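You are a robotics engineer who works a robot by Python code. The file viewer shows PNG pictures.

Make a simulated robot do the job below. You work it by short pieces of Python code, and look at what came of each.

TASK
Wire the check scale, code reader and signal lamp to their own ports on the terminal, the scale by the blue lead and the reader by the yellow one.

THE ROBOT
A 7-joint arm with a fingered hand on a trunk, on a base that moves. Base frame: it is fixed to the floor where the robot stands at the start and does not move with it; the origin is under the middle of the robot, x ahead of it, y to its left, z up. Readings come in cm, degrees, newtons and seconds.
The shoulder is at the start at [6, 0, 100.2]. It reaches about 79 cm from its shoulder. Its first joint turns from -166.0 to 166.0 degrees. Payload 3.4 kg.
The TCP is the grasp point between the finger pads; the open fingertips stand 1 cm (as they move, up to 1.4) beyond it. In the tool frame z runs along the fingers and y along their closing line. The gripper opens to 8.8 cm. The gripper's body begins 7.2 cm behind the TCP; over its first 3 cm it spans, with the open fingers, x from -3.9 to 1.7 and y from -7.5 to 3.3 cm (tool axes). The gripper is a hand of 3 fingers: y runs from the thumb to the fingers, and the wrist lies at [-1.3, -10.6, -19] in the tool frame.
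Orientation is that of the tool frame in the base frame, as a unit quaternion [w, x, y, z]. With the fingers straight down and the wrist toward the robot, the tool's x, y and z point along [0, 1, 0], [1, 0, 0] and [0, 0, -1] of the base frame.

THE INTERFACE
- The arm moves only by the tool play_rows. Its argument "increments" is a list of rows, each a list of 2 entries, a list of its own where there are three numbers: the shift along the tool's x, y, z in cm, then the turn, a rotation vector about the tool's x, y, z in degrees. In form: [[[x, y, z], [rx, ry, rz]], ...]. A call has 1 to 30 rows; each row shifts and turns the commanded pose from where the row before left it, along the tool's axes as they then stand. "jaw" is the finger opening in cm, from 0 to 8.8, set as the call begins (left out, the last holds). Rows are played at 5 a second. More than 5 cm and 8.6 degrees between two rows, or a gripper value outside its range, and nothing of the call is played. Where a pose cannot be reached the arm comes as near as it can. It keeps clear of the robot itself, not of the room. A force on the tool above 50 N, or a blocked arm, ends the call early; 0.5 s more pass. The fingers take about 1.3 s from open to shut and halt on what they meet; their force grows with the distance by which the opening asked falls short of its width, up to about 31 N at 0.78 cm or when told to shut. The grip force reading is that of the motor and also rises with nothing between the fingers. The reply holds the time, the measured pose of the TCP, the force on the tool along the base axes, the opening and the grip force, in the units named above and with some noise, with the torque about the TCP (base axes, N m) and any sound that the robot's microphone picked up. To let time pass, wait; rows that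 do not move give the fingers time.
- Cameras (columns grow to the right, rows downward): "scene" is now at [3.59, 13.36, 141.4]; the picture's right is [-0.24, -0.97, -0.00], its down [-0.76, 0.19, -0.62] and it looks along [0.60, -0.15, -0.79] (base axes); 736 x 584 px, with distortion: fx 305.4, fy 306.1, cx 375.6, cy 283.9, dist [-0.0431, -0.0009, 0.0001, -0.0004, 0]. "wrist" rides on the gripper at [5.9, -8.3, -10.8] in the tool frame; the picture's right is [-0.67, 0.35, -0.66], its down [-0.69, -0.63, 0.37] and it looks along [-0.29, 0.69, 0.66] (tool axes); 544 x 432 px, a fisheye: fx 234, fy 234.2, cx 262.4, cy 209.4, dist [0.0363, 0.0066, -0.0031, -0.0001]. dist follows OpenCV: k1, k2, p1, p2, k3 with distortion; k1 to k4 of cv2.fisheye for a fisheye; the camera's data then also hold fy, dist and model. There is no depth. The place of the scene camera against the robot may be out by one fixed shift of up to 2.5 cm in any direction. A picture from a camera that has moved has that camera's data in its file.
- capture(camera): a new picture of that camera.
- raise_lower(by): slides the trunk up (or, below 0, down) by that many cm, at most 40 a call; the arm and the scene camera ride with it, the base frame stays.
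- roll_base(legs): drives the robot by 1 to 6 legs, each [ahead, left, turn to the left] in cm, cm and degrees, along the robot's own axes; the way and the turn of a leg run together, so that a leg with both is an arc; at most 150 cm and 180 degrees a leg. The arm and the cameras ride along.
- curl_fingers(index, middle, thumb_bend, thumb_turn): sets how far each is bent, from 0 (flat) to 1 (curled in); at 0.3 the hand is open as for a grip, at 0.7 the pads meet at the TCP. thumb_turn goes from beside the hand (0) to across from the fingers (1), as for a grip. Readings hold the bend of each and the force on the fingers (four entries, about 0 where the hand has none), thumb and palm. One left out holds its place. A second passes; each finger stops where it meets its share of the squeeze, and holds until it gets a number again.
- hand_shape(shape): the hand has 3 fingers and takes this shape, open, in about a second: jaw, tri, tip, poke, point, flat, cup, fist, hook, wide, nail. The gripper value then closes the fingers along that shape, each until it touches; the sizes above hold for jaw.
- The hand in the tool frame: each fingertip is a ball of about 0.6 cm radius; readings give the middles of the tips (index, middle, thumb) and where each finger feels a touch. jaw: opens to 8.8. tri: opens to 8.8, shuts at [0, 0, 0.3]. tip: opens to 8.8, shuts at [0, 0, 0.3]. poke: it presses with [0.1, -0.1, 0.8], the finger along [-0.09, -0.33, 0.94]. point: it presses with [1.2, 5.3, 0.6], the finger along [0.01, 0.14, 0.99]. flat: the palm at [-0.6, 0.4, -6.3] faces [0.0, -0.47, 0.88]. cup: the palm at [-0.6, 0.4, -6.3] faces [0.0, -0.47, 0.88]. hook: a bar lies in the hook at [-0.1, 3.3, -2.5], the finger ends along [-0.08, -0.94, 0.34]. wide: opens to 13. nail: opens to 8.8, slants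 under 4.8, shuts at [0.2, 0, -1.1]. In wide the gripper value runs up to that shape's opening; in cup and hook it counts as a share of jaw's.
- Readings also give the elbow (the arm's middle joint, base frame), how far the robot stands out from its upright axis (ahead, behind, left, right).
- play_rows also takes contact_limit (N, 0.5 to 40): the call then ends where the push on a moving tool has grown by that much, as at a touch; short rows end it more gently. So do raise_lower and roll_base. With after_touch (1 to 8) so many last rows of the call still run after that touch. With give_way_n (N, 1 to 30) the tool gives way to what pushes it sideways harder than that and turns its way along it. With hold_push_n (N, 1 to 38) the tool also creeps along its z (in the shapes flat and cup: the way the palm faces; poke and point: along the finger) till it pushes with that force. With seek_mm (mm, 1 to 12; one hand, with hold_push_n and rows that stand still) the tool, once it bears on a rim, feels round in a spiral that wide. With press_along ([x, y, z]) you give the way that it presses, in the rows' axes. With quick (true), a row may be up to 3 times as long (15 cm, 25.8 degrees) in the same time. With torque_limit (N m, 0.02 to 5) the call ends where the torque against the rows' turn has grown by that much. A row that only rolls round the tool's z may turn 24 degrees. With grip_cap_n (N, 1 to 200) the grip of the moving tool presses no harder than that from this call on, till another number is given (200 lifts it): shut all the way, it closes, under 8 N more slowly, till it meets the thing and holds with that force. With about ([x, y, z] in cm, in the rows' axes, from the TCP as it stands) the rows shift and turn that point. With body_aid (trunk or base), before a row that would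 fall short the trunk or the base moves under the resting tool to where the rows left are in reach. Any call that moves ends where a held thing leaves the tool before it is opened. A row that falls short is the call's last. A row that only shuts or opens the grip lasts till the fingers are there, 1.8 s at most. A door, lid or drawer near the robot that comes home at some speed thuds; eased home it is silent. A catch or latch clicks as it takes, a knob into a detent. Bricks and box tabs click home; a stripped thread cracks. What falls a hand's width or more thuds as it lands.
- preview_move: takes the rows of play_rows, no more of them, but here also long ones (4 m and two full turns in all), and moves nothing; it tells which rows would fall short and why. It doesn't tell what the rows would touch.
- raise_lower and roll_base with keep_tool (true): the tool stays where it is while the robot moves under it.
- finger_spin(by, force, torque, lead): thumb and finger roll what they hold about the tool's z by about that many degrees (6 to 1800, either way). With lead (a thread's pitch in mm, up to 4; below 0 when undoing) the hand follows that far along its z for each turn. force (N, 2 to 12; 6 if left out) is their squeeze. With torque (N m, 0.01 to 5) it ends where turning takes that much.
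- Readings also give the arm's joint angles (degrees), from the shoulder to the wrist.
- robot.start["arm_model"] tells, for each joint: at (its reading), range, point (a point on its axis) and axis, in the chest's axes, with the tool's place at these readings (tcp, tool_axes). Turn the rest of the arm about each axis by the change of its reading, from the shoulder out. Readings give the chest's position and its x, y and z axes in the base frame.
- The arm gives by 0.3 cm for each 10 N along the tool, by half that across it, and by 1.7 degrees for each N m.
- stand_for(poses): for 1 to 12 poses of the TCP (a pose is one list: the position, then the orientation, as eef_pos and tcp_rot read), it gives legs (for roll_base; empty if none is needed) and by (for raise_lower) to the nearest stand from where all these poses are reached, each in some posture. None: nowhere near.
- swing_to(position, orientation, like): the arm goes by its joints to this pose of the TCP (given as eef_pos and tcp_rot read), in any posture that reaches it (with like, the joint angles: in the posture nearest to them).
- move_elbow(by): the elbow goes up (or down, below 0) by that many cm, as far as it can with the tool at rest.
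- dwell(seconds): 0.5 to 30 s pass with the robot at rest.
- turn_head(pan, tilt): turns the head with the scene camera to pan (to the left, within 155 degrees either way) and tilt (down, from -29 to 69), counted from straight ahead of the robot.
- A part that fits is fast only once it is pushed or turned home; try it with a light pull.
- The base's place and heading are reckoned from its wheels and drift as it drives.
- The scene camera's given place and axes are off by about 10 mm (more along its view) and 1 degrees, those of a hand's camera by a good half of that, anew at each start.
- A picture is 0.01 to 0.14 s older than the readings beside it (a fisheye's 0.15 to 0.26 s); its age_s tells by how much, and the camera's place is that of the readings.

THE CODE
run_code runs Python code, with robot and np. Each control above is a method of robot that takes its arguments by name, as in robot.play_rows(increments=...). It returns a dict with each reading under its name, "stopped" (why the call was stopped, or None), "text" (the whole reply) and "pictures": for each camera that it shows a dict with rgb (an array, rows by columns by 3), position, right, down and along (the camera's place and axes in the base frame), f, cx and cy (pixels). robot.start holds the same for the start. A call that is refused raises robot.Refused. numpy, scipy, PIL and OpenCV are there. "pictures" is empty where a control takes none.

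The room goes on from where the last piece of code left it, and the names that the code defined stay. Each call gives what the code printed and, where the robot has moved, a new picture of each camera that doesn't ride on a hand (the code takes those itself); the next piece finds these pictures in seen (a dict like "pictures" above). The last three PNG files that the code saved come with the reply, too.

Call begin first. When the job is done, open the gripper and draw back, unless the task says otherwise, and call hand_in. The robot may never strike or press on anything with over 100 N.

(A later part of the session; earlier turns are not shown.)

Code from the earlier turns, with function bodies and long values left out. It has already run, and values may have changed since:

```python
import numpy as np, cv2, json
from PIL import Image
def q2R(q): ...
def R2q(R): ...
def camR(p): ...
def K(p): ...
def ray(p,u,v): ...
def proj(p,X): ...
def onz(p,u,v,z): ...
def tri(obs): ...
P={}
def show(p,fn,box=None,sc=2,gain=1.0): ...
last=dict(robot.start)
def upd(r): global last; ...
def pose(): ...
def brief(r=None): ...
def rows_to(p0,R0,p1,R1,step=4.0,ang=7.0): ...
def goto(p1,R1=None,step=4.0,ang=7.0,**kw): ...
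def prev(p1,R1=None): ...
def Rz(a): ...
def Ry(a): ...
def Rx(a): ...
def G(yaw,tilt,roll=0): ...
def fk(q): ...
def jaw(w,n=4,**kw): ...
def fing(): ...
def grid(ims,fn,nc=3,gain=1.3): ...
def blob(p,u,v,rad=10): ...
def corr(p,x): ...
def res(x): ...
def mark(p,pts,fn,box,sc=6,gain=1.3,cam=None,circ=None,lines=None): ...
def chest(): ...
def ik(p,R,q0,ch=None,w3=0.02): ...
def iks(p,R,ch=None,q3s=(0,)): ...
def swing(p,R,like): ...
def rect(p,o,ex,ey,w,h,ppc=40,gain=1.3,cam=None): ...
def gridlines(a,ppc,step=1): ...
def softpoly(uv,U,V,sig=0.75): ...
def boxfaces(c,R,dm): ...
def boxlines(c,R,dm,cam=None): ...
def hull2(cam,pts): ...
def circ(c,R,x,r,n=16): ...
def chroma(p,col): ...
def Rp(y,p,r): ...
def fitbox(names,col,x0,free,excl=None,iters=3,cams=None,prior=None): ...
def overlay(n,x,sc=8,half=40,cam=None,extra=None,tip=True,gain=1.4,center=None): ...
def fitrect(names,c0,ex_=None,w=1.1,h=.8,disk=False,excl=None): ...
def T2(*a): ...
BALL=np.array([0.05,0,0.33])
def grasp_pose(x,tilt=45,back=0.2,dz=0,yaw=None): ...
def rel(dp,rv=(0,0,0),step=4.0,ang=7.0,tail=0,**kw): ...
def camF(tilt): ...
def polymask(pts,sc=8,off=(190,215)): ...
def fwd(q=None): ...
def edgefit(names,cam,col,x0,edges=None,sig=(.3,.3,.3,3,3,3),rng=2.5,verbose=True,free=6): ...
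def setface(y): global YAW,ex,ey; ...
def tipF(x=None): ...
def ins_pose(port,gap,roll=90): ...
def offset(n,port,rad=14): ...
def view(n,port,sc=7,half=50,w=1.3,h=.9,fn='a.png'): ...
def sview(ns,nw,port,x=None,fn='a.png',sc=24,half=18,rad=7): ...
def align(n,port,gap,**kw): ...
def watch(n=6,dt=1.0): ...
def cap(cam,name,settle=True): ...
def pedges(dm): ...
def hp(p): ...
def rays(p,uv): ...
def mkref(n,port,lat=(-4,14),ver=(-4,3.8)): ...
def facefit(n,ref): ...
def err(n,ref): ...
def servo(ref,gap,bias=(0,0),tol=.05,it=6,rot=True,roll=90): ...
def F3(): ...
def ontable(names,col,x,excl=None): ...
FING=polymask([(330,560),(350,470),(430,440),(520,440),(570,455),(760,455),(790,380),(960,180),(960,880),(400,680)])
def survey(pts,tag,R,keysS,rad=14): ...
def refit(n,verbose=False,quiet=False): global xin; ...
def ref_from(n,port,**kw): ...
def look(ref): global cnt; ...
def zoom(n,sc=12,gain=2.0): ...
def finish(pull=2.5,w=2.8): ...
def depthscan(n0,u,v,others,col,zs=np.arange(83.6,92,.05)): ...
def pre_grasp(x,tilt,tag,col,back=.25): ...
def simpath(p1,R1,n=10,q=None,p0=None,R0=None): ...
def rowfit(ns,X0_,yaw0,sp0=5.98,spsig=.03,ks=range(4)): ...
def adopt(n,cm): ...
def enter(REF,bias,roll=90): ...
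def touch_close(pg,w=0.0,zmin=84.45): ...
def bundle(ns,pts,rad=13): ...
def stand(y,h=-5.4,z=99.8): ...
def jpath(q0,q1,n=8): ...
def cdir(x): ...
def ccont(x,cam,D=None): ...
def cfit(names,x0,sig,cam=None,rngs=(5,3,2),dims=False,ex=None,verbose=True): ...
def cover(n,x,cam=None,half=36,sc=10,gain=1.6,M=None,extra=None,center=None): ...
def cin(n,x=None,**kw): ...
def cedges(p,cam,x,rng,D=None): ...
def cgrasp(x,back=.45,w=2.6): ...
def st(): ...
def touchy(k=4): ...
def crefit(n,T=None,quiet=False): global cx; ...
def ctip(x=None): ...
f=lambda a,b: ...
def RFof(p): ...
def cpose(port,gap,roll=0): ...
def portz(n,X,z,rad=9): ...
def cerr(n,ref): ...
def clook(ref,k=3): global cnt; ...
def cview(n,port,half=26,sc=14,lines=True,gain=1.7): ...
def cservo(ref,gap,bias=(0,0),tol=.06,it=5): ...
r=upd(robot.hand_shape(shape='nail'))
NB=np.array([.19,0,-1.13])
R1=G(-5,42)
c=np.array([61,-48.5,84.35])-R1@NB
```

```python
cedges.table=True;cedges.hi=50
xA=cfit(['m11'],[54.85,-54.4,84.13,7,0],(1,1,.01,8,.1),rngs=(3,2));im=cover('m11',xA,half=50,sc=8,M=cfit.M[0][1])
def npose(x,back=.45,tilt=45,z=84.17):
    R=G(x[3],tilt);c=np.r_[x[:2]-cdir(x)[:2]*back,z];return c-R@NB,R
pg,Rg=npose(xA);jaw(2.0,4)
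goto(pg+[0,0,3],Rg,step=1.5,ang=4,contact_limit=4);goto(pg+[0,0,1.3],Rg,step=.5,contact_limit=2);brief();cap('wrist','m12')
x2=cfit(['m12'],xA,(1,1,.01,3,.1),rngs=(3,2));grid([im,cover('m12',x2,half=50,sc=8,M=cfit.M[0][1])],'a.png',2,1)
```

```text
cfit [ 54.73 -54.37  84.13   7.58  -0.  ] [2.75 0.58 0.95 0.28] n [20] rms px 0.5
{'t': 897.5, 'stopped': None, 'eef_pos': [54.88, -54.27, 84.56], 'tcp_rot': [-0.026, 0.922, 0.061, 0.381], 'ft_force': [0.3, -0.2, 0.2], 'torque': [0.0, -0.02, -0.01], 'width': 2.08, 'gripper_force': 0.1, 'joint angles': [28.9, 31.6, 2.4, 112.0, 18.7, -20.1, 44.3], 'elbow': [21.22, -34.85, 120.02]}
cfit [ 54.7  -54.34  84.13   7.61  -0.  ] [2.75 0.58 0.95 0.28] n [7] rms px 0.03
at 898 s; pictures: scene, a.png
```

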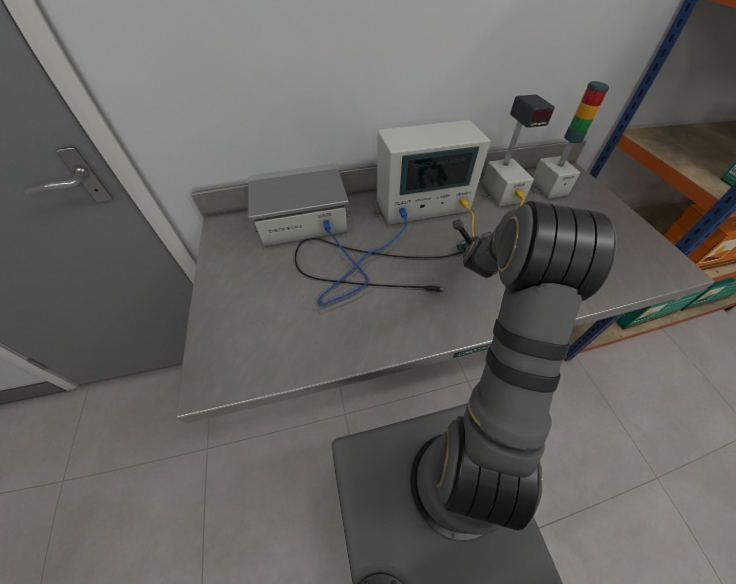

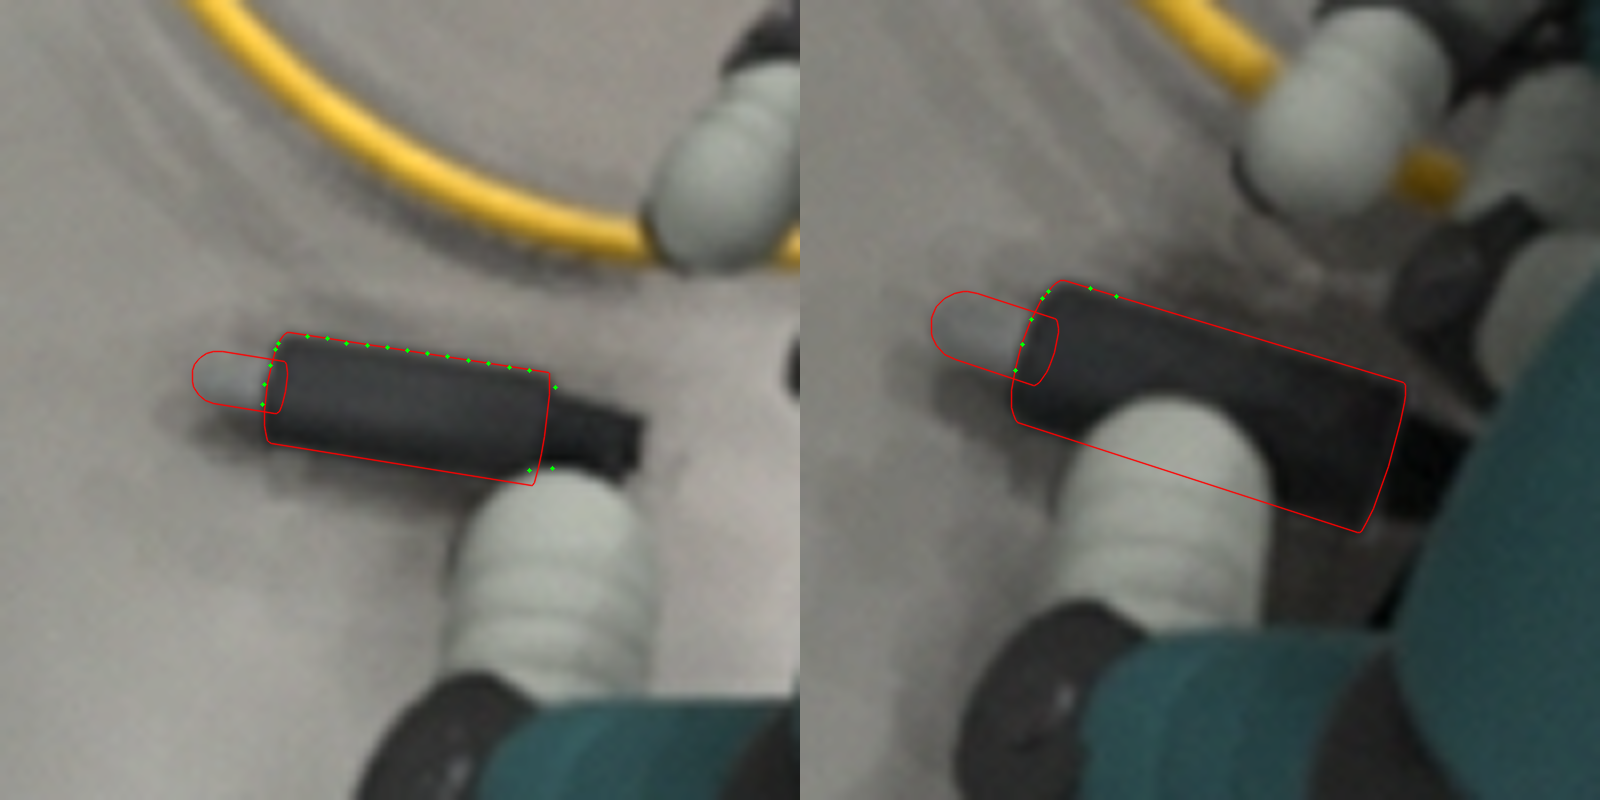

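```python
def st(): print(np.round(last['eef_pos'],2),'F',last.get('mean force'),'ff',last['finger forces'],'tips',last['fingertips'][0],last['fingertips'][2],'touch',last.get('touch'),'w',last['width'],last['gripper_force'])
def ndown(pg):
    d=pg-pose()[0];d[2]+=.35;rel(d,step=.2,contact_limit=2);st()
    for i in range(8):
        rel([0,0,-.1],tail=2)
        if last['mean force'][2]>1.2: break
    st()
pg,Rg=npose(x2);ndown(pg);cap('wrist','m13')
grid([cover('m13',x2,half=50,sc=8)],'a.png',1,1)
```

```text
STOP stopped in row 5: the force on the tool changed by as much as was asked; the commanded pose now lies on the row's line, as far along as the tool got
[ 54.88 -54.42  83.69] F None ff [0.0, 1.5, 0.1, 0.1, 0.0, 0.1] tips [0.2, 1.6, -1.04] [0.13, -1.69, -1.18] touch [None, [-1.01, 0.06, -2.07], None] w 2.08 0.1
[ 54.92 -54.46  83.66] F [-0.9, -0.05, 1.93] ff [0.1, 2.6, 0.0, 0.0, 0.0, 0.1] tips [0.2, 1.6, -1.04] [0.13, -1.69, -1.18] touch [None, [-0.98, 0.11, -2.16], None] w 2.08 0.2
at 901 s; pictures: scene, a.png
```

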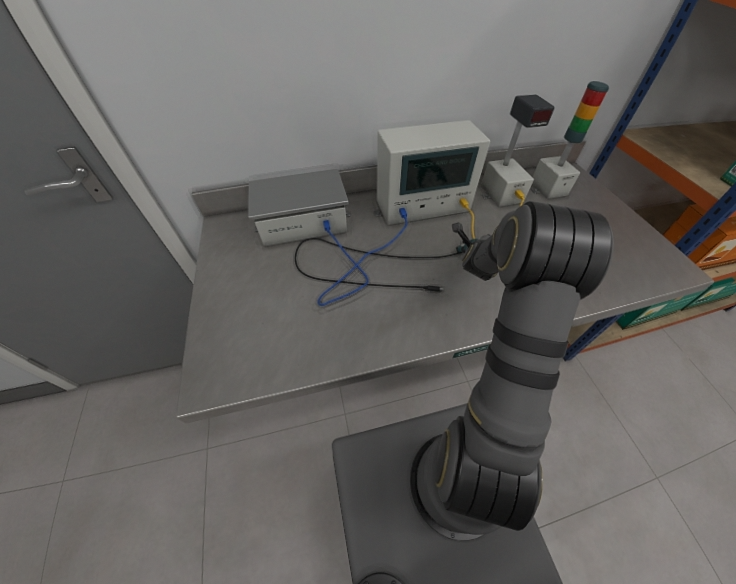

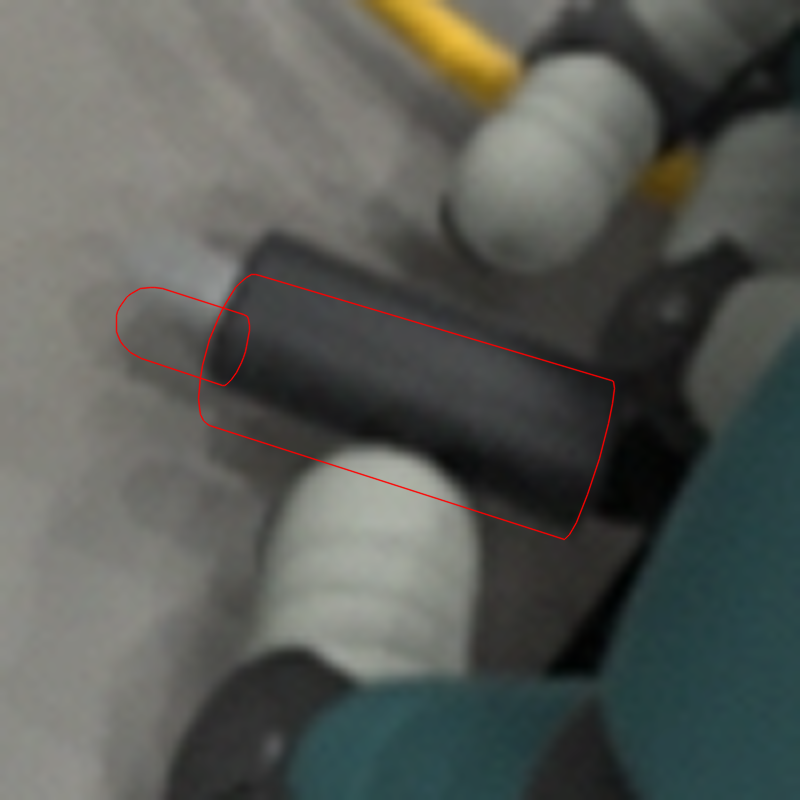

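```python
rel([0,0,1],step=.25);rel([0,0,3],step=1);ims=[]
def snap(n): cap('wrist',n);fing();ims.append(cv2.resize(np.clip(P[n]['rgb'][160:330,200:370]*1.7,0,255).astype(np.uint8),None,fx=4,fy=4,interpolation=cv2.INTER_CUBIC))
snap('t0')
upd(robot.curl_fingers(middle=1.0));snap('t1')
jaw(1.6,5);snap('t2')
upd(robot.curl_fingers(middle=0.0));snap('t3')
jaw(2.0,7);snap('t4')
cap('scene','t4s',False);u,v=proj(P['t4s'],pose()[0])[0].astype(int)
mark(P['t4s'],[P['t4']['position'],pose()[0]],'b.png',(u-45,v-45,u+45,v+45),10,1.6)
grid(ims,'a.png',3,1)
```

```text
{'shape': 'nail', 'width': 2.08, 'gripper_force': 0.0, 'bend': [0.71, 0.93, 0.5, 1.0], 'finger forces': [0.1, 0.0, 0.0, 0.1, 0.0, 0.0], 'fingertips': [[0.2, 1.6, -1.04], [-0.72, -0.4, -4.0], [0.13, -1.69, -1.18]]} {}
{'shape': 'fingers', 'width': 1.82, 'gripper_force': 0.1, 'bend': [0.71, 0.97, 0.5, 1.0], 'finger forces': [0.0, 0.0, 0.0, 0.0, 0.0, 0.0], 'fingertips': [[0.2, 1.6, -1.04], [-0.78, -0.4, -4.51], [0.13, -1.69, -1.18]]} {}
{'shape': 'nail', 'width': 1.58, 'gripper_force': 0.0, 'bend': [0.72, 0.93, 0.5, 1.0], 'finger forces': [0.1, 0.1, 0.0, 0.0, 0.0, 0.0], 'fingertips': [[0.2, 1.42, -0.95], [-0.71, -0.28, -3.86], [0.28, -1.52, -1.16]]} {}
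{'shape': 'fingers', 'width': 1.41, 'gripper_force': 0.0, 'bend': [0.72, 0.87, 0.5, 1.0], 'finger forces': [0.0, 0.1, 0.0, 0.0, 0.0, 0.1], 'fingertips': [[0.2, 1.42, -0.95], [-0.78, -0.12, -3.01], [0.28, -1.52, -1.16]]} {}
{'shape': 'nail', 'width': 1.99, 'gripper_force': 0.1, 'bend': [0.71, 0.93, 0.5, 1.0], 'finger forces': [0.1, 0.0, 0.0, 0.0, 0.0, 0.0], 'fingertips': [[0.24, 1.52, -0.98], [-0.7, -0.32, -3.91], [0.23, -1.68, -1.12]]} {}
at 911 s; pictures: scene, b.png
```

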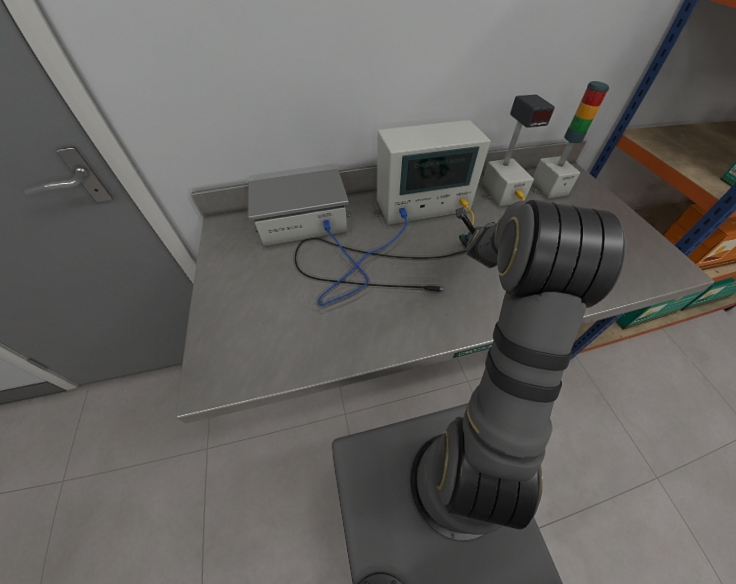

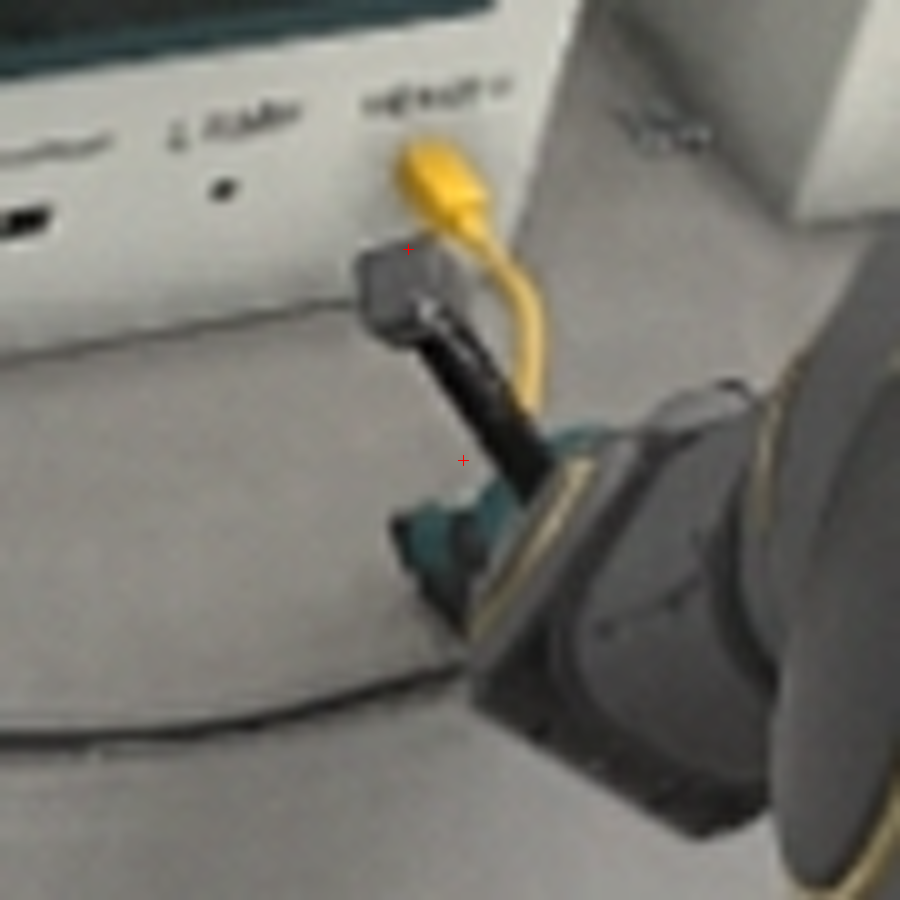

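```python
ims=[]
upd(robot.curl_fingers(middle=1.0));snap('t1')
upd(robot.curl_fingers(index=0.76));snap('t2')
upd(robot.curl_fingers(index=0.80));snap('t3')
upd(robot.hand_shape(shape='nail'));jaw(2.0,7);upd(robot.curl_fingers(middle=1.0))
for i in range(6):
    jaw(0,1,grip_cap_n=8);print(last['t'],last['fingertips'],last['bend'])
snap('t4')
jaw(2.0,7)
grid(ims,'a.png',2,1)
```

```text
{'shape': 'fingers', 'width': 1.75, 'gripper_force': 0.1, 'bend': [0.71, 0.97, 0.5, 1.0], 'finger forces': [0.0, 0.0, 0.0, 0.0, 0.0, 0.0], 'fingertips': [[0.24, 1.52, -0.98], [-0.74, -0.37, -4.56], [0.23, -1.68, -1.12]]} {}
{'shape': 'fingers', 'width': 1.27, 'gripper_force': 0.1, 'bend': [0.73, 1.0, 0.5, 1.0], 'finger forces': [0.0, 0.0, 0.0, 0.1, 0.0, 0.0], 'fingertips': [[0.63, 1.0, -0.71], [-0.82, -0.55, -4.73], [0.23, -1.68, -1.12]]} {}
{'shape': 'fingers', 'width': 0.66, 'gripper_force': 0.0, 'bend': [0.75, 1.0, 0.5, 1.0], 'finger forces': [0.1, 0.0, 0.0, 0.1, 0.0, 0.0], 'fingertips': [[0.63, 0.47, -0.72], [-0.82, -0.55, -4.73], [0.23, -1.68, -1.12]]} {}
924.0 [[0.31, 0.17, -0.99], [-0.66, -0.3, -4.13], [0.21, -0.54, -1.23]] [0.76, 0.94, 0.54, 1.0]
924.6 [[0.54, 0.14, -0.96], [-0.75, -0.3, -4.62], [0.06, -0.61, -1.16]] [0.76, 0.99, 0.54, 1.0]
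925.2 [[0.54, 0.14, -0.96], [-0.71, -0.17, -4.88], [0.06, -0.61, -1.16]] [0.76, 1.0, 0.54, 1.0]
925.5 [[0.54, 0.14, -0.96], [-0.71, -0.17, -4.88], [0.06, -0.61, -1.16]] [0.76, 1.0, 0.54, 1.0]
925.8 [[0.54, 0.14, -0.96], [-0.71, -0.17, -4.88], [0.06, -0.61, -1.16]] [0.76, 1.0, 0.54, 1.0]
926.1 [[0.54, 0.14, -0.96], [-0.71, -0.17, -4.88], [0.06, -0.61, -1.16]] [0.76, 1.0, 0.54, 1.0]
{'shape': 'nail', 'width': 0.01, 'gripper_force': 7.9, 'bend': [0.76, 1.0, 0.54, 1.0], 'finger forces': [0.1, 0.0, 0.1, 0.1, 0.1, 0.0], 'fingertips': [[0.54, 0.14, -0.96], [-0.71, -0.17, -4.88], [0.06, -0.61, -1.16]]} {}
at 929 s; pictures: scene, a.png
```

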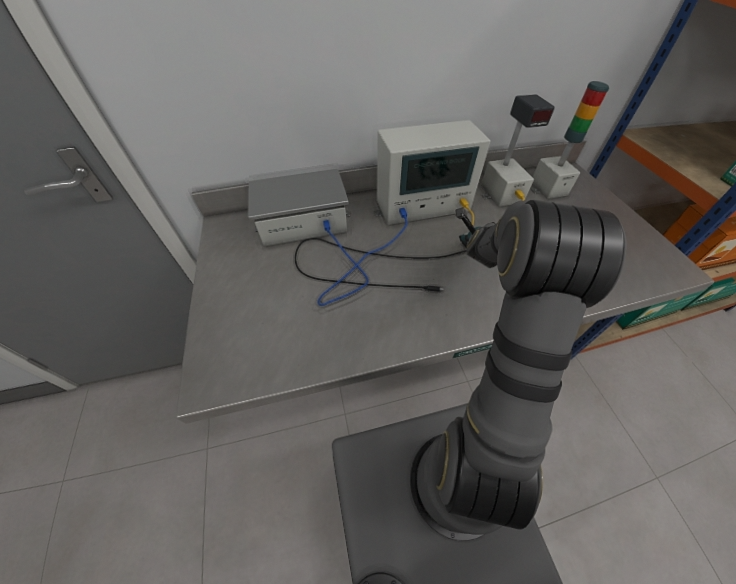

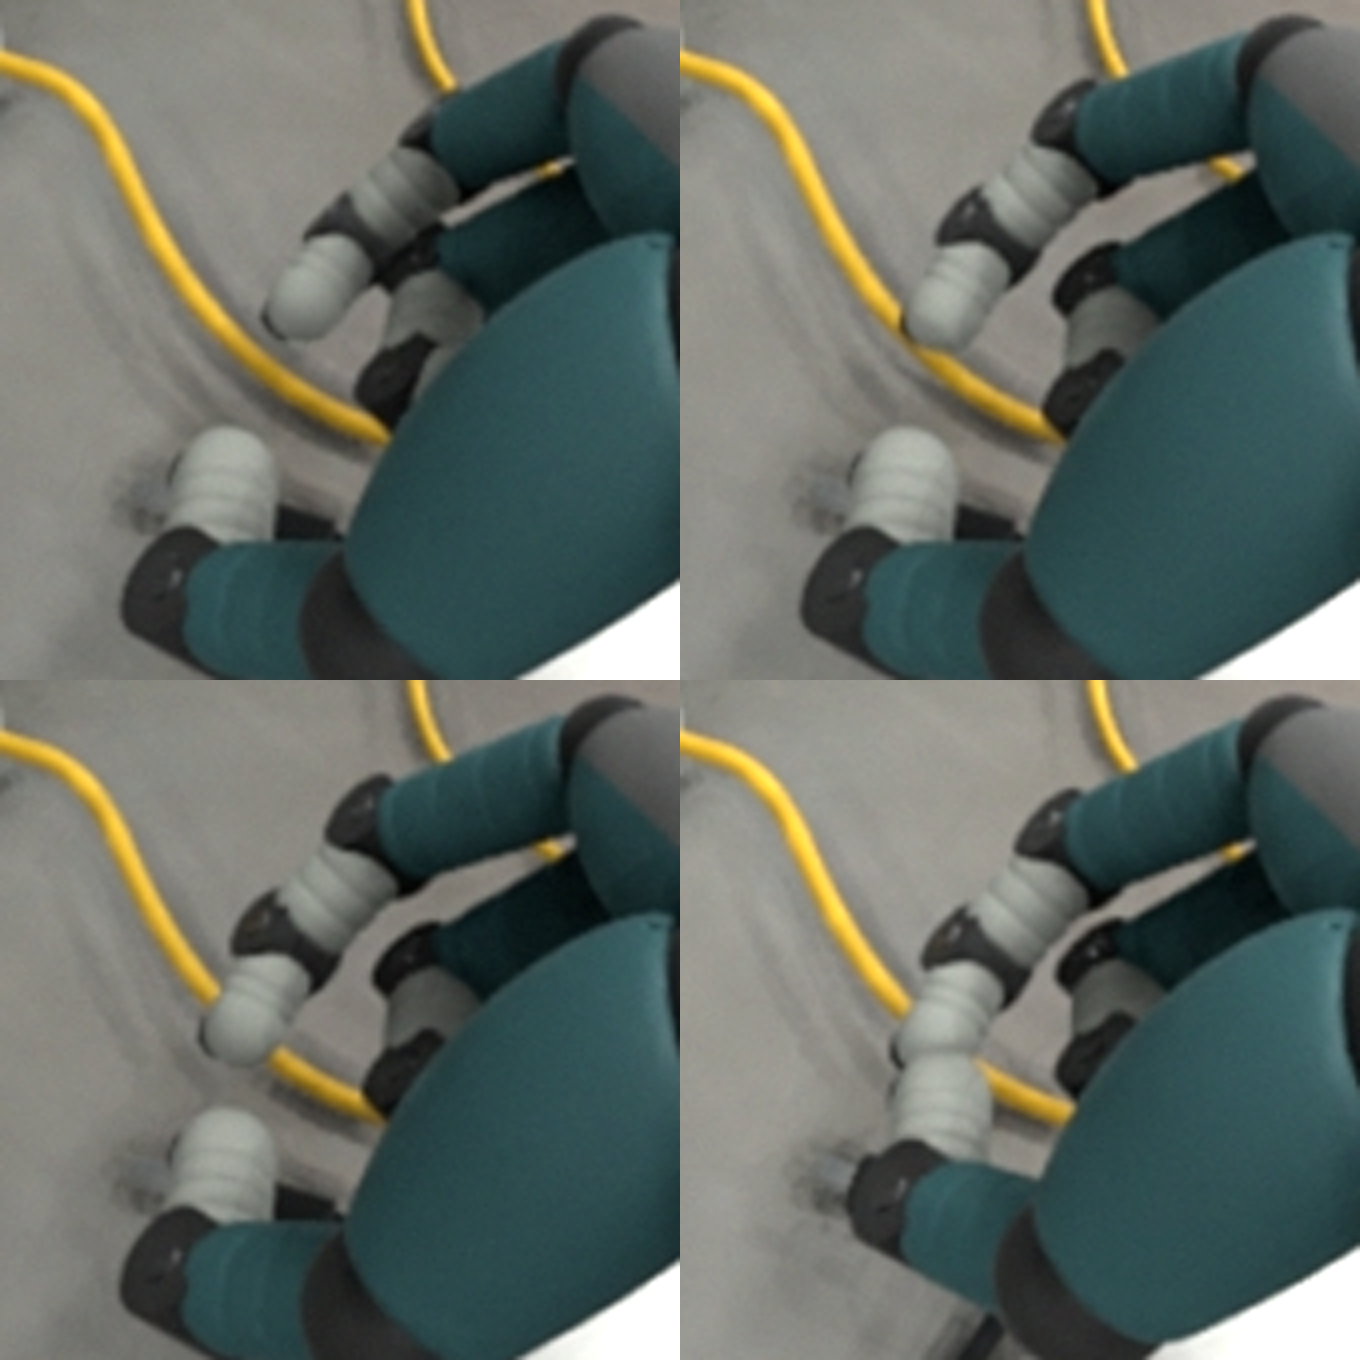

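```python
upd(robot.hand_shape(shape='tip'));jaw(2.1,7)
q=simpath(np.array([52,-54.6,88.5]),G(3,0),6)
```

```text
[ 25.1  25.6  -0.  109.7  64.9 -11.3  -3.7] 0.0 dir [ 0.98  0.12 -0.13] wrist [ 41. -45. 102.] cam [ 52. -47. 100.]
[ 23.6  25.5  -0.  105.9 107.3 -15.6 -48.8] 0.0 dir [ 0.96  0.11 -0.26] wrist [ 42. -45. 104.] cam [ 53. -47. 100.]
[ 22.   26.5   0.  101.4 124.8 -24.  -69.1] 0.0 dir [ 0.92  0.09 -0.38] wrist [ 44. -45. 105.] cam [ 54. -47. 100.]
[ 20.5  28.4   0.   96.1 132.  -33.3 -79.5] 0.0 dir [ 0.86  0.07 -0.5 ] wrist [ 46. -45. 106.] cam [ 55. -47. 100.]
[ 19.   31.1  -0.   90.4 135.3 -42.7 -86.3] 0.0 dir [ 0.79  0.05 -0.61] wrist [ 48. -44. 107.] cam [ 57. -47.  99.]
[ 17.7  34.5  -0.   84.  136.8 -52.  -91.6] 0.0 dir [ 0.71  0.04 -0.71] wrist [ 50. -44. 108.] cam [ 58. -47.  99.]
at 933 s; pictures: scene
```

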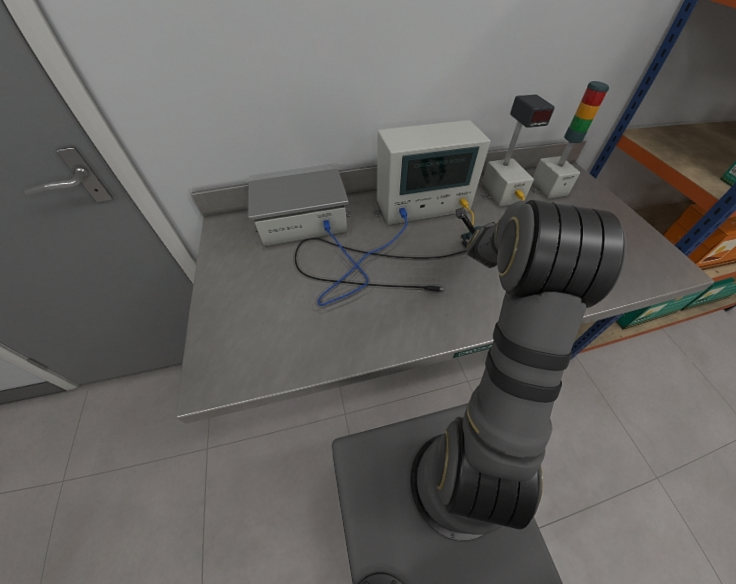

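```python
goto([55,-47,95],G(-5,40),step=2,ang=3,contact_limit=4);brief()
r=upd(robot.roll_base(legs=[[0,-18,0]])); print(r['stopped'],r['robot x, y, heading'])
goto([53,-55,94],G(-5,30),step=2,ang=3,contact_limit=4);brief()
goto([53,-52.5,88],G(3,0),step=1.5,ang=4,contact_limit=4);brief();cap('wrist','u0')
cedges.table=True;cedges.hi=50
xA=cfit(['u0'],[54.7,-54.55,84.13,3,0],(1,1,.01,8,.1),rngs=(6,3,2));im=cover('u0',xA,half=50,sc=8,M=cfit.M[0][1]);grid([im],'a.png',1,1)
```

```text
{'t': 937.4, 'stopped': None, 'eef_pos': [54.92, -47.06, 94.91], 'tcp_rot': [0.016, 0.938, -0.041, 0.344], 'ft_force': [0.3, 0.2, -0.4], 'torque': [-0.02, 0.03, 0.01], 'width': 2.18, 'gripper_force': 0.0, 'joint angles': [-17.5, 15.8, -30.1, 112.5, 112.7, -25.3, -29.2], 'elbow': [17.61, -25.25, 123.6]}
None [-0.18, -43.05, -5.7]
{'t': 943.5, 'stopped': None, 'eef_pos': [53.02, -55.08, 94.03], 'tcp_rot': [0.01, 0.965, -0.043, 0.26], 'ft_force': [-0.5, 0.3, 0.5], 'torque': [-0.01, 0.0, 0.0], 'width': 2.18, 'gripper_force': 0.0, 'joint angles': [-23.2, 15.0, -19.6, 109.2, 127.0, -44.7, -39.5], 'elbow': [15.5, -41.87, 124.23]}
{'t': 946.6, 'stopped': None, 'eef_pos': [53.03, -52.44, 88.05], 'tcp_rot': [0.001, 1.0, 0.027, 0.0], 'ft_force': [0.2, 0.0, 0.3], 'torque': [0.03, -0.02, 0.03], 'width': 2.18, 'gripper_force': 0.0, 'joint angles': [-15.4, 32.9, -10.2, 88.0, 144.0, -63.3, -74.0], 'elbow': [22.74, -41.32, 119.81]}
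cfit [ 54.84 -54.31  84.13   7.22  -0.  ] [2.75 0.58 0.95 0.28] n [19] rms px 0.4
at 947 s; pictures: scene, a.png
```

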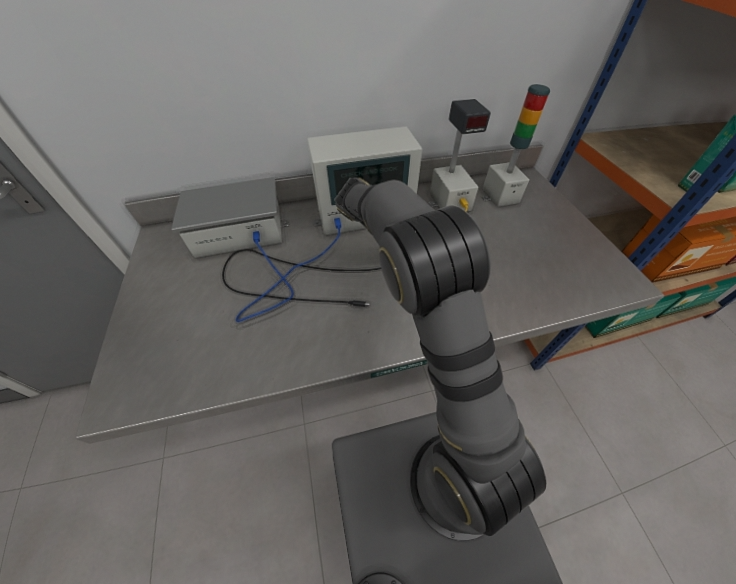

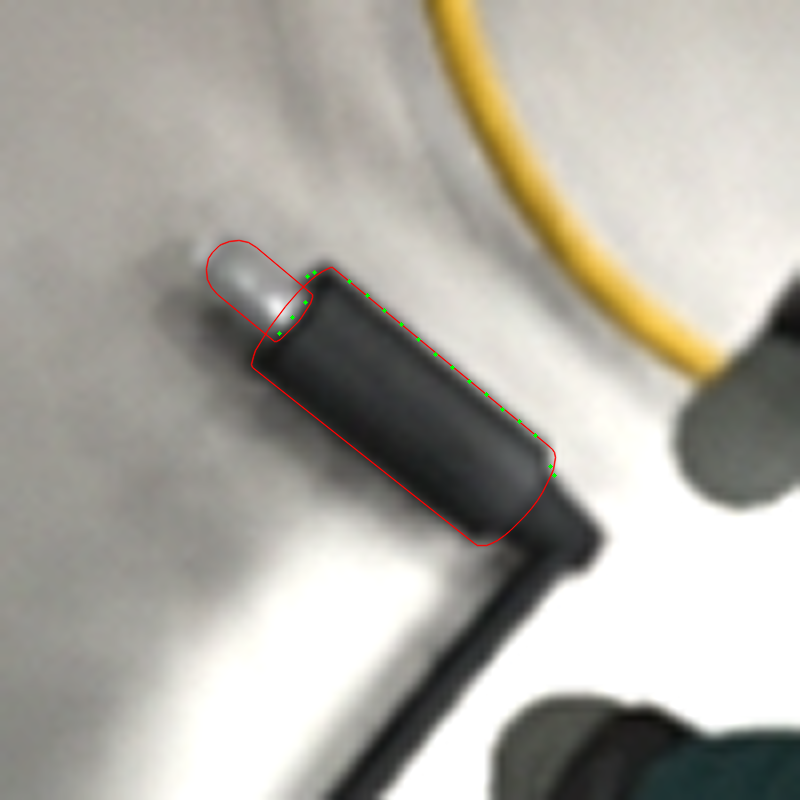

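```python
def vpose(x,back=.25,z=84.1):
    R=G(x[3],0);c=np.r_[x[:2]-cdir(x)[:2]*back,z];return c-R@np.array([.05,-.03,.3]),R
pg,Rg=vpose(xA);goto(pg+[0,0,2.5],Rg,step=1,contact_limit=3);goto(pg+[0,0,1.2],Rg,step=.4,contact_limit=2);cap('wrist','u1')
x2=cfit(['u1'],xA,(1,1,.01,3,.1),rngs=(3,2),ex=FING);im=[cover('u1',x2,half=50,sc=8,M=cfit.M[0][1])]
pg,Rg=vpose((xA+x2)/2);ndown(pg)
jaw(0,10,grip_cap_n=6);st();T=touchy();print(T.round(2));cap('wrist','u2');im+=[cover('u2',x2,half=50,sc=8)]
grid(im,'a.png',2,1)
```

```text
cfit [ 54.9  -54.27  84.13   7.31  -0.  ] [2.75 0.58 0.95 0.28] n [12] rms px 0.11
[ 54.59 -54.32  84.67] F None ff [0.1, 0.0, 0.0, 0.1, 0.0, 0.0] tips [0.03, 1.59, 0.32] [-0.01, -1.7, 0.2] touch None w 2.18 0.0
[ 54.62 -54.33  84.54] F [0.49, -0.34, 2.45] ff [3.1, 0.1, 0.0, 0.0, 0.1, 0.0] tips [-0.01, 1.56, 0.45] [-0.01, -1.7, 0.2] touch [[0.23, 1.77, 1.04], None, None] w 1.91 0.0
[ 54.49 -54.53  84.49] F [-0.16, -0.82, 3.53] ff [8.2, 0.1, 0.0, 0.2, 5.0, 0.0] tips [0.08, 0.77, 0.26] [0.01, -1.16, 0.23] touch [[0.19, 0.69, 0.67], None, [0.08, -0.67, 0.27]] w 1.03 5.8
[[ 0.22  0.72  0.6 ]
 [-0.01 -0.69  0.3 ]]
at 958 s; pictures: scene, a.png
```

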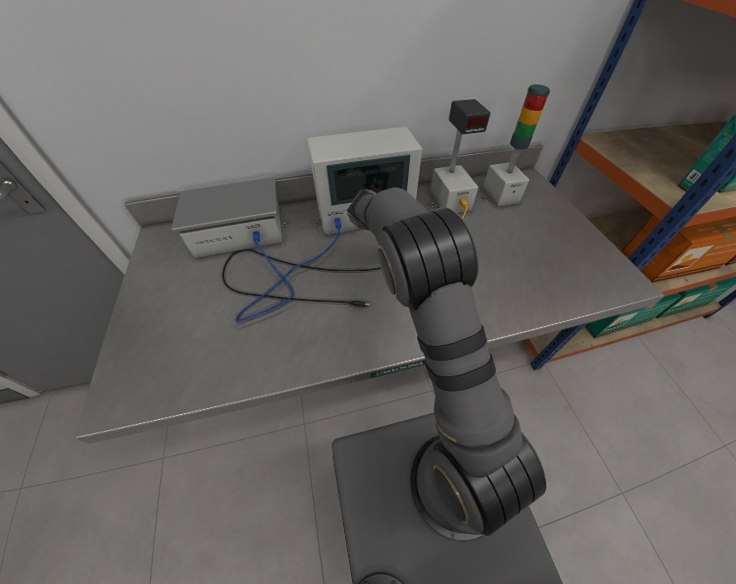

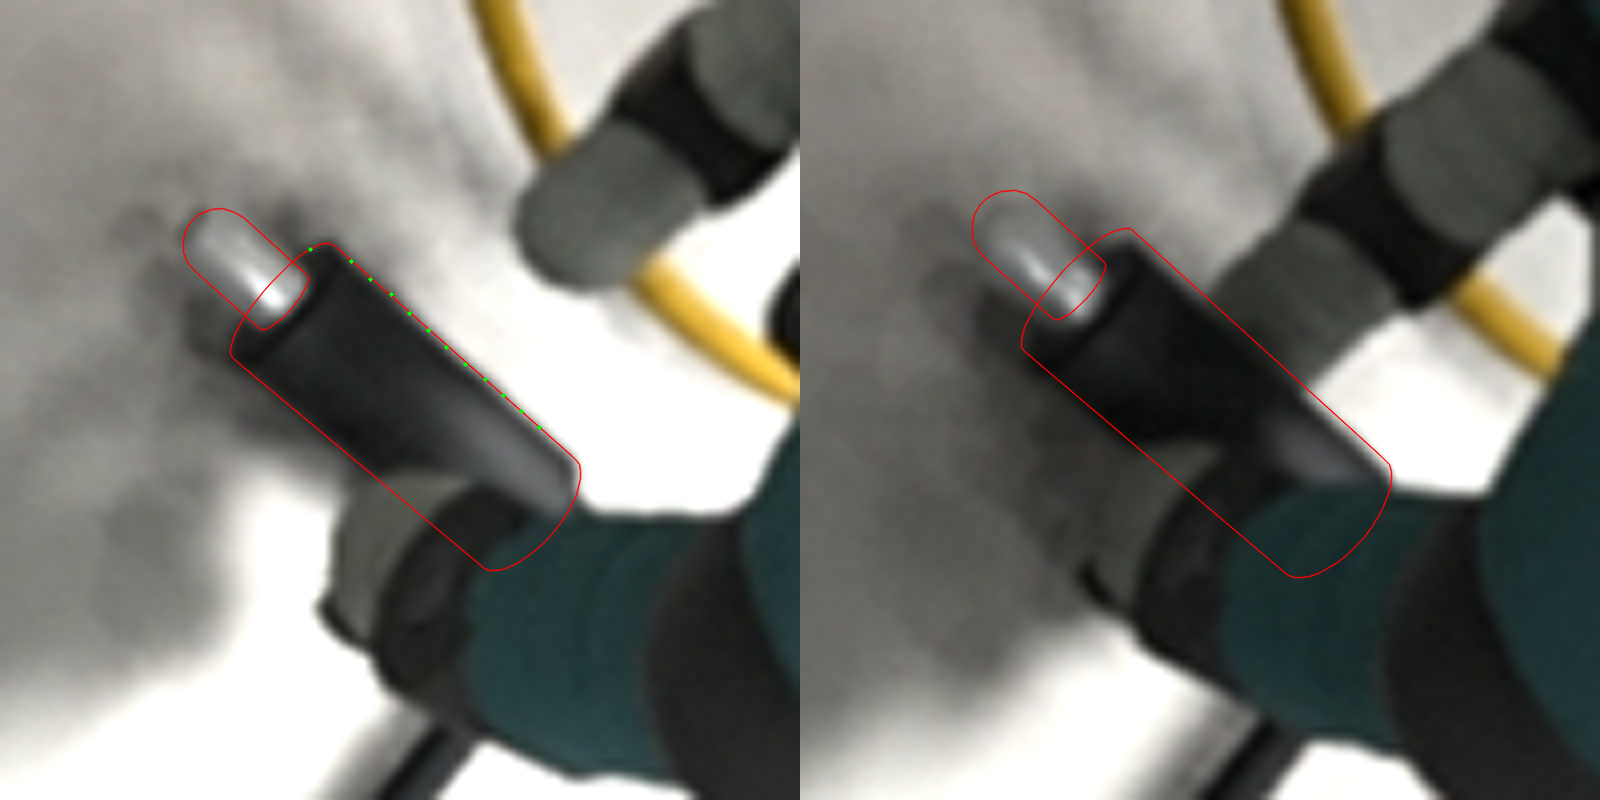

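```python
def pin(k=6):
    T=touchy(k);ft=np.array(last['fingertips']);print('t',last['t'],'touch',T.round(2).tolist(),'balls',ft[0],ft[2],'sep',round(ft[0,1]-ft[2,1],2),'ff',last['finger forces'][0]);return T
rel([0,0,.5],step=.2);im=[]
for i in range(3):
    pin();cap('wrist','u3%d'%i);im.append(cv2.resize(np.clip(P['u3%d'%i]['rgb'][215:295,205:285]*1.8,0,255).astype(np.uint8),None,fx=7,fy=7,interpolation=cv2.INTER_CUBIC))
    if i<2: upd(robot.dwell(seconds=3))
grid(im,'a.png',3,1)
```

```text
t 961.2 touch [[0.09, 0.5, 0.3], [-0.02, -0.72, 0.3]] balls [0.08 0.77 0.26] [ 0.01 -1.16  0.23] sep 1.93 ff 5.0
t 966.5 touch [[0.13, 0.47, 0.31], [0.02, -0.71, 0.31]] balls [0.08 0.77 0.26] [ 0.01 -1.16  0.23] sep 1.93 ff 5.0
t 971.9 touch [[0.1, 0.52, 0.3], [-0.01, -0.68, 0.3]] balls [0.1  0.86 0.34] [ 0.01 -1.16  0.23] sep 2.02 ff 5.0
at 973 s; pictures: scene, a.png
```

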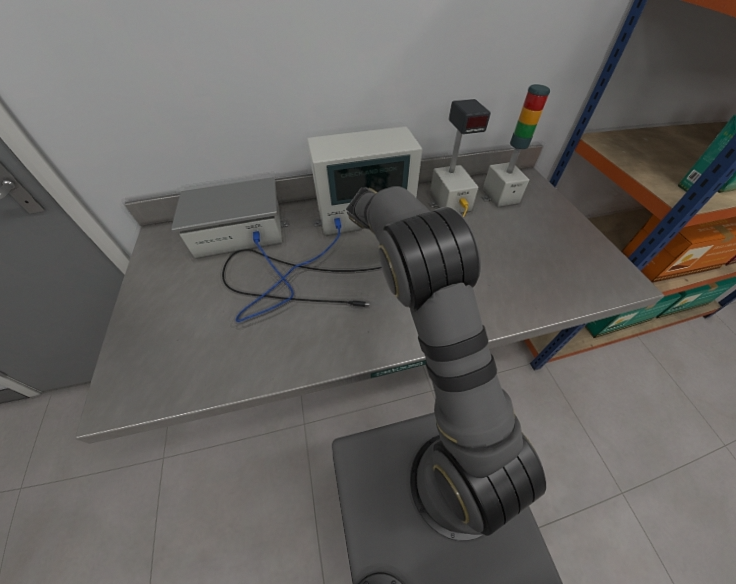

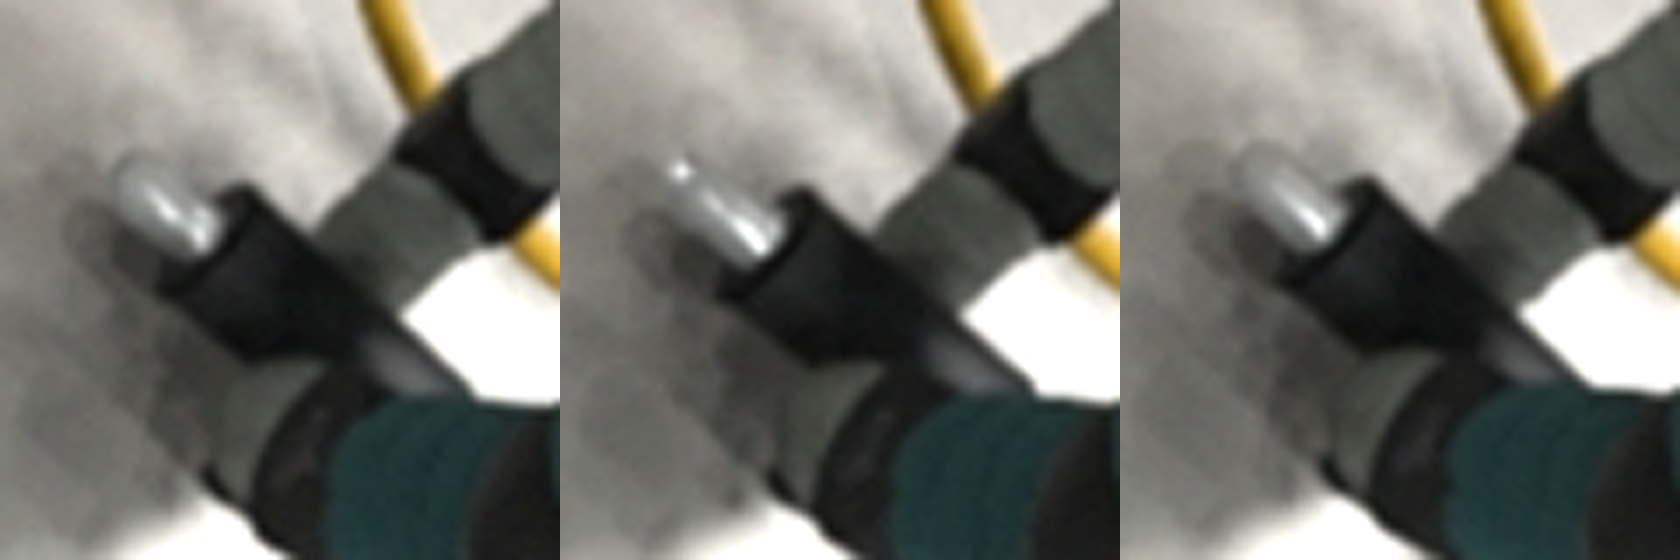

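```python
PB=np.array([.05,-.1,.3]);p0,R0=pose();b0=p0+R0@PB;print(b0);im=[]
def wz(n,g=1.8): return cv2.resize(np.clip(P[n]['rgb'][210:300,200:290]*g,0,255).astype(np.uint8),None,fx=6,fy=6,interpolation=cv2.INTER_CUBIC)
def lean(b0,yaw,tilts,zb=84.52):
    for t in tilts:
        R=G(yaw,t);r=goto(np.r_[b0[:2],zb]-R@PB,R,step=.3,ang=2,contact_limit=4);rel([0,0,0],tail=2);st();cap('wrist','v%d'%t);im.append(wz('v%d'%t))
        if r['stopped'] or not last.get('touch'): break
lean(b0,7,(15,28,40),84.55);grid(im,'a.png',3,1)
```

```text
[ 54.51797415 -54.22342142  84.54050214]
[ 54.52 -54.37  84.96] F [0.33, 0.04, -0.42] ff [4.9, 0.0, 0.1, 0.0, 4.7, 0.0] tips [0.08, 0.96, 0.45] [-0.03, -1.1, 0.22] touch [[0.08, 0.54, 0.38], None, [0.03, -0.69, 0.31]] w 0.81 6.4
[ 54.19 -54.39  84.67] F [0.79, 0.57, 2.55] ff [5.7, 0.0, 0.0, 0.0, 6.5, 0.0] tips [0.14, 0.89, 0.3] [0.01, -1.21, 0.16] touch [[0.11, 0.52, 0.32], None, [-0.05, -0.69, 0.33]] w 0.83 6.1
[ 54.34 -54.28  84.74] F [-0.08, 0.03, 1.6] ff [5.3, 0.0, 0.0, 0.1, 5.3, 0.0] tips [0.12, 0.86, 0.3] [-0.14, -1.13, 0.2] touch [[-0.08, 0.51, 0.39], None, [-0.13, -0.7, 0.34]] w 0.76 5.6
at 983 s; pictures: scene, a.png
```

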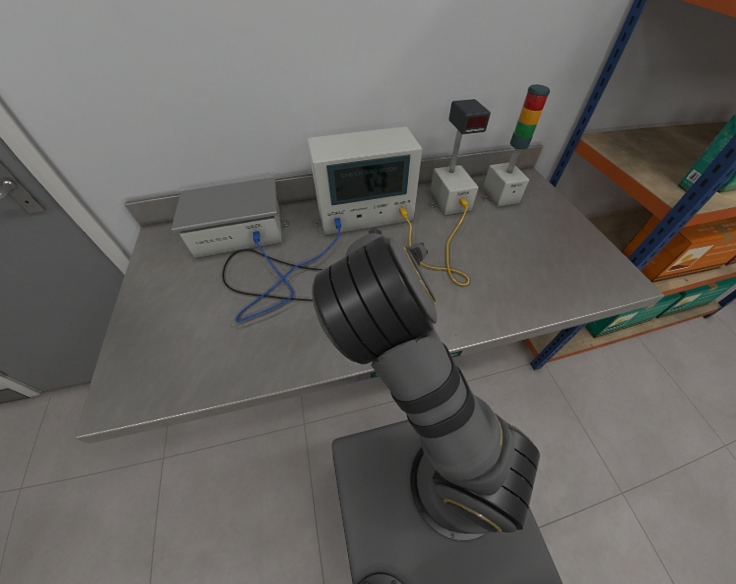

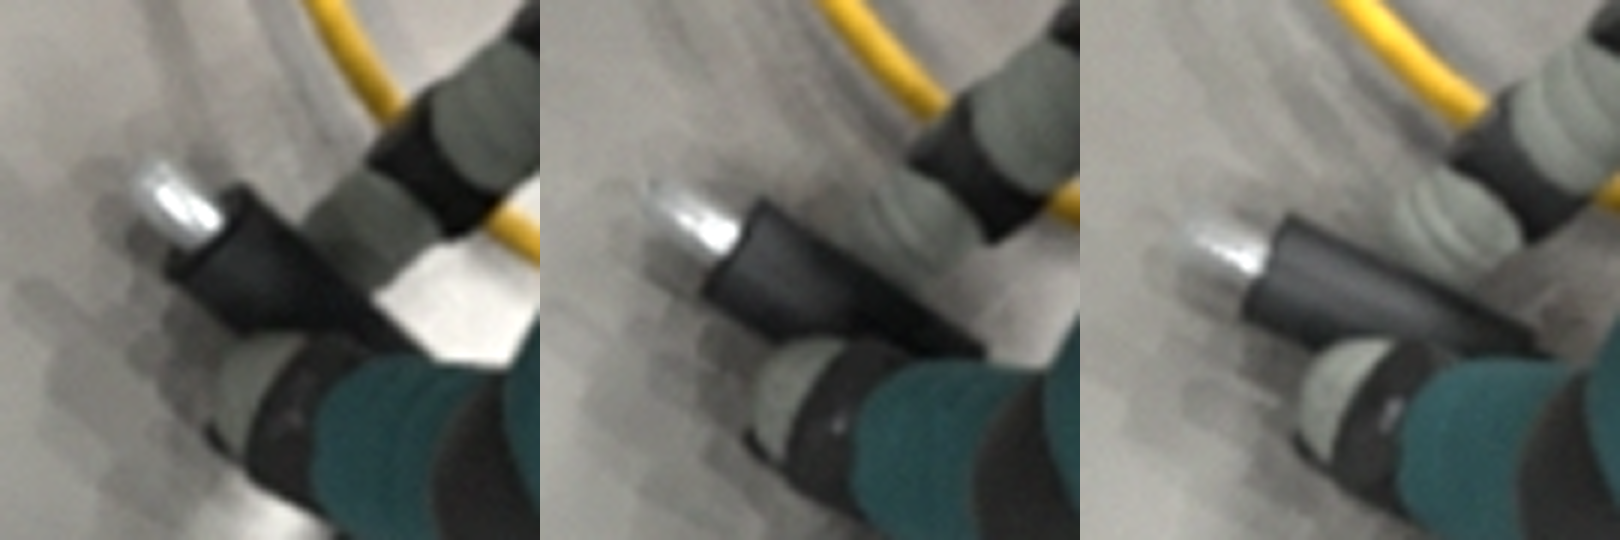

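```python
brief();pin(4);im=[]
lean(b0,7,(49,),84.55);brief()
rel([0,0,.8],step=.25);T=pin();cap('wrist','v1');im.append(wz('v1'))
cedges.hi=45;cx=np.array([.45,.1,-.2,0,6.]);crefit('v1',T)
grid(im+[cin('v1',half=45,sc=6,M=cfit.M[0][1])],'a.png',3,1)
```

```text
{'t': 982.9, 'stopped': None, 'eef_pos': [54.34, -54.29, 84.74], 'tcp_rot': [-0.021, 0.938, 0.056, 0.341], 'ft_force': [0.5, -0.5, 2.4], 'torque': [-0.01, -0.02, 0.01], 'width': 0.71, 'gripper_force': 5.8, 'joint angles': [-46.7, 34.6, -48.9, 121.1, 74.7, -12.1, 25.5], 'elbow': [20.09, -34.79, 120.17]}
t 984.1 touch [[-0.01, 0.5, 0.4], [0.01, -0.67, 0.24]] balls [0.11 0.9  0.43] [-0.03 -1.13  0.24] sep 2.03 ff 5.5
[ 54.22 -54.48  84.74] F [0.09, 0.08, 0.75] ff [5.3, 0.0, 0.0, 0.1, 5.3, 0.1] tips [0.11, 0.9, 0.43] [0.05, -1.12, 0.19] touch [[0.0, 0.57, 0.41], None, [0.05, -0.65, 0.24]] w 0.69 6.3
{'t': 986.8, 'stopped': None, 'eef_pos': [54.22, -54.48, 84.74], 'tcp_rot': [-0.022, 0.908, 0.055, 0.414], 'ft_force': [0.0, 0.3, 1.4], 'torque': [-0.01, 0.03, 0.02], 'width': 0.69, 'gripper_force': 5.8, 'joint angles': [-35.1, 30.6, -35.3, 125.7, 48.7, -26.1, 52.1], 'elbow': [20.3, -37.82, 120.99]}
t 990.0 touch [[-0.01, 0.5, 0.42], [0.01, -0.7, 0.3]] balls [0.11 0.9  0.43] [-0.06 -1.14  0.17] sep 2.04 ff 5.2
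plug [ 0.52  0.1  -0.22  0.55 17.89] tip [2.73 0.12 0.5 ] n 14 rms 0.18
at 991 s; pictures: scene, a.png
```

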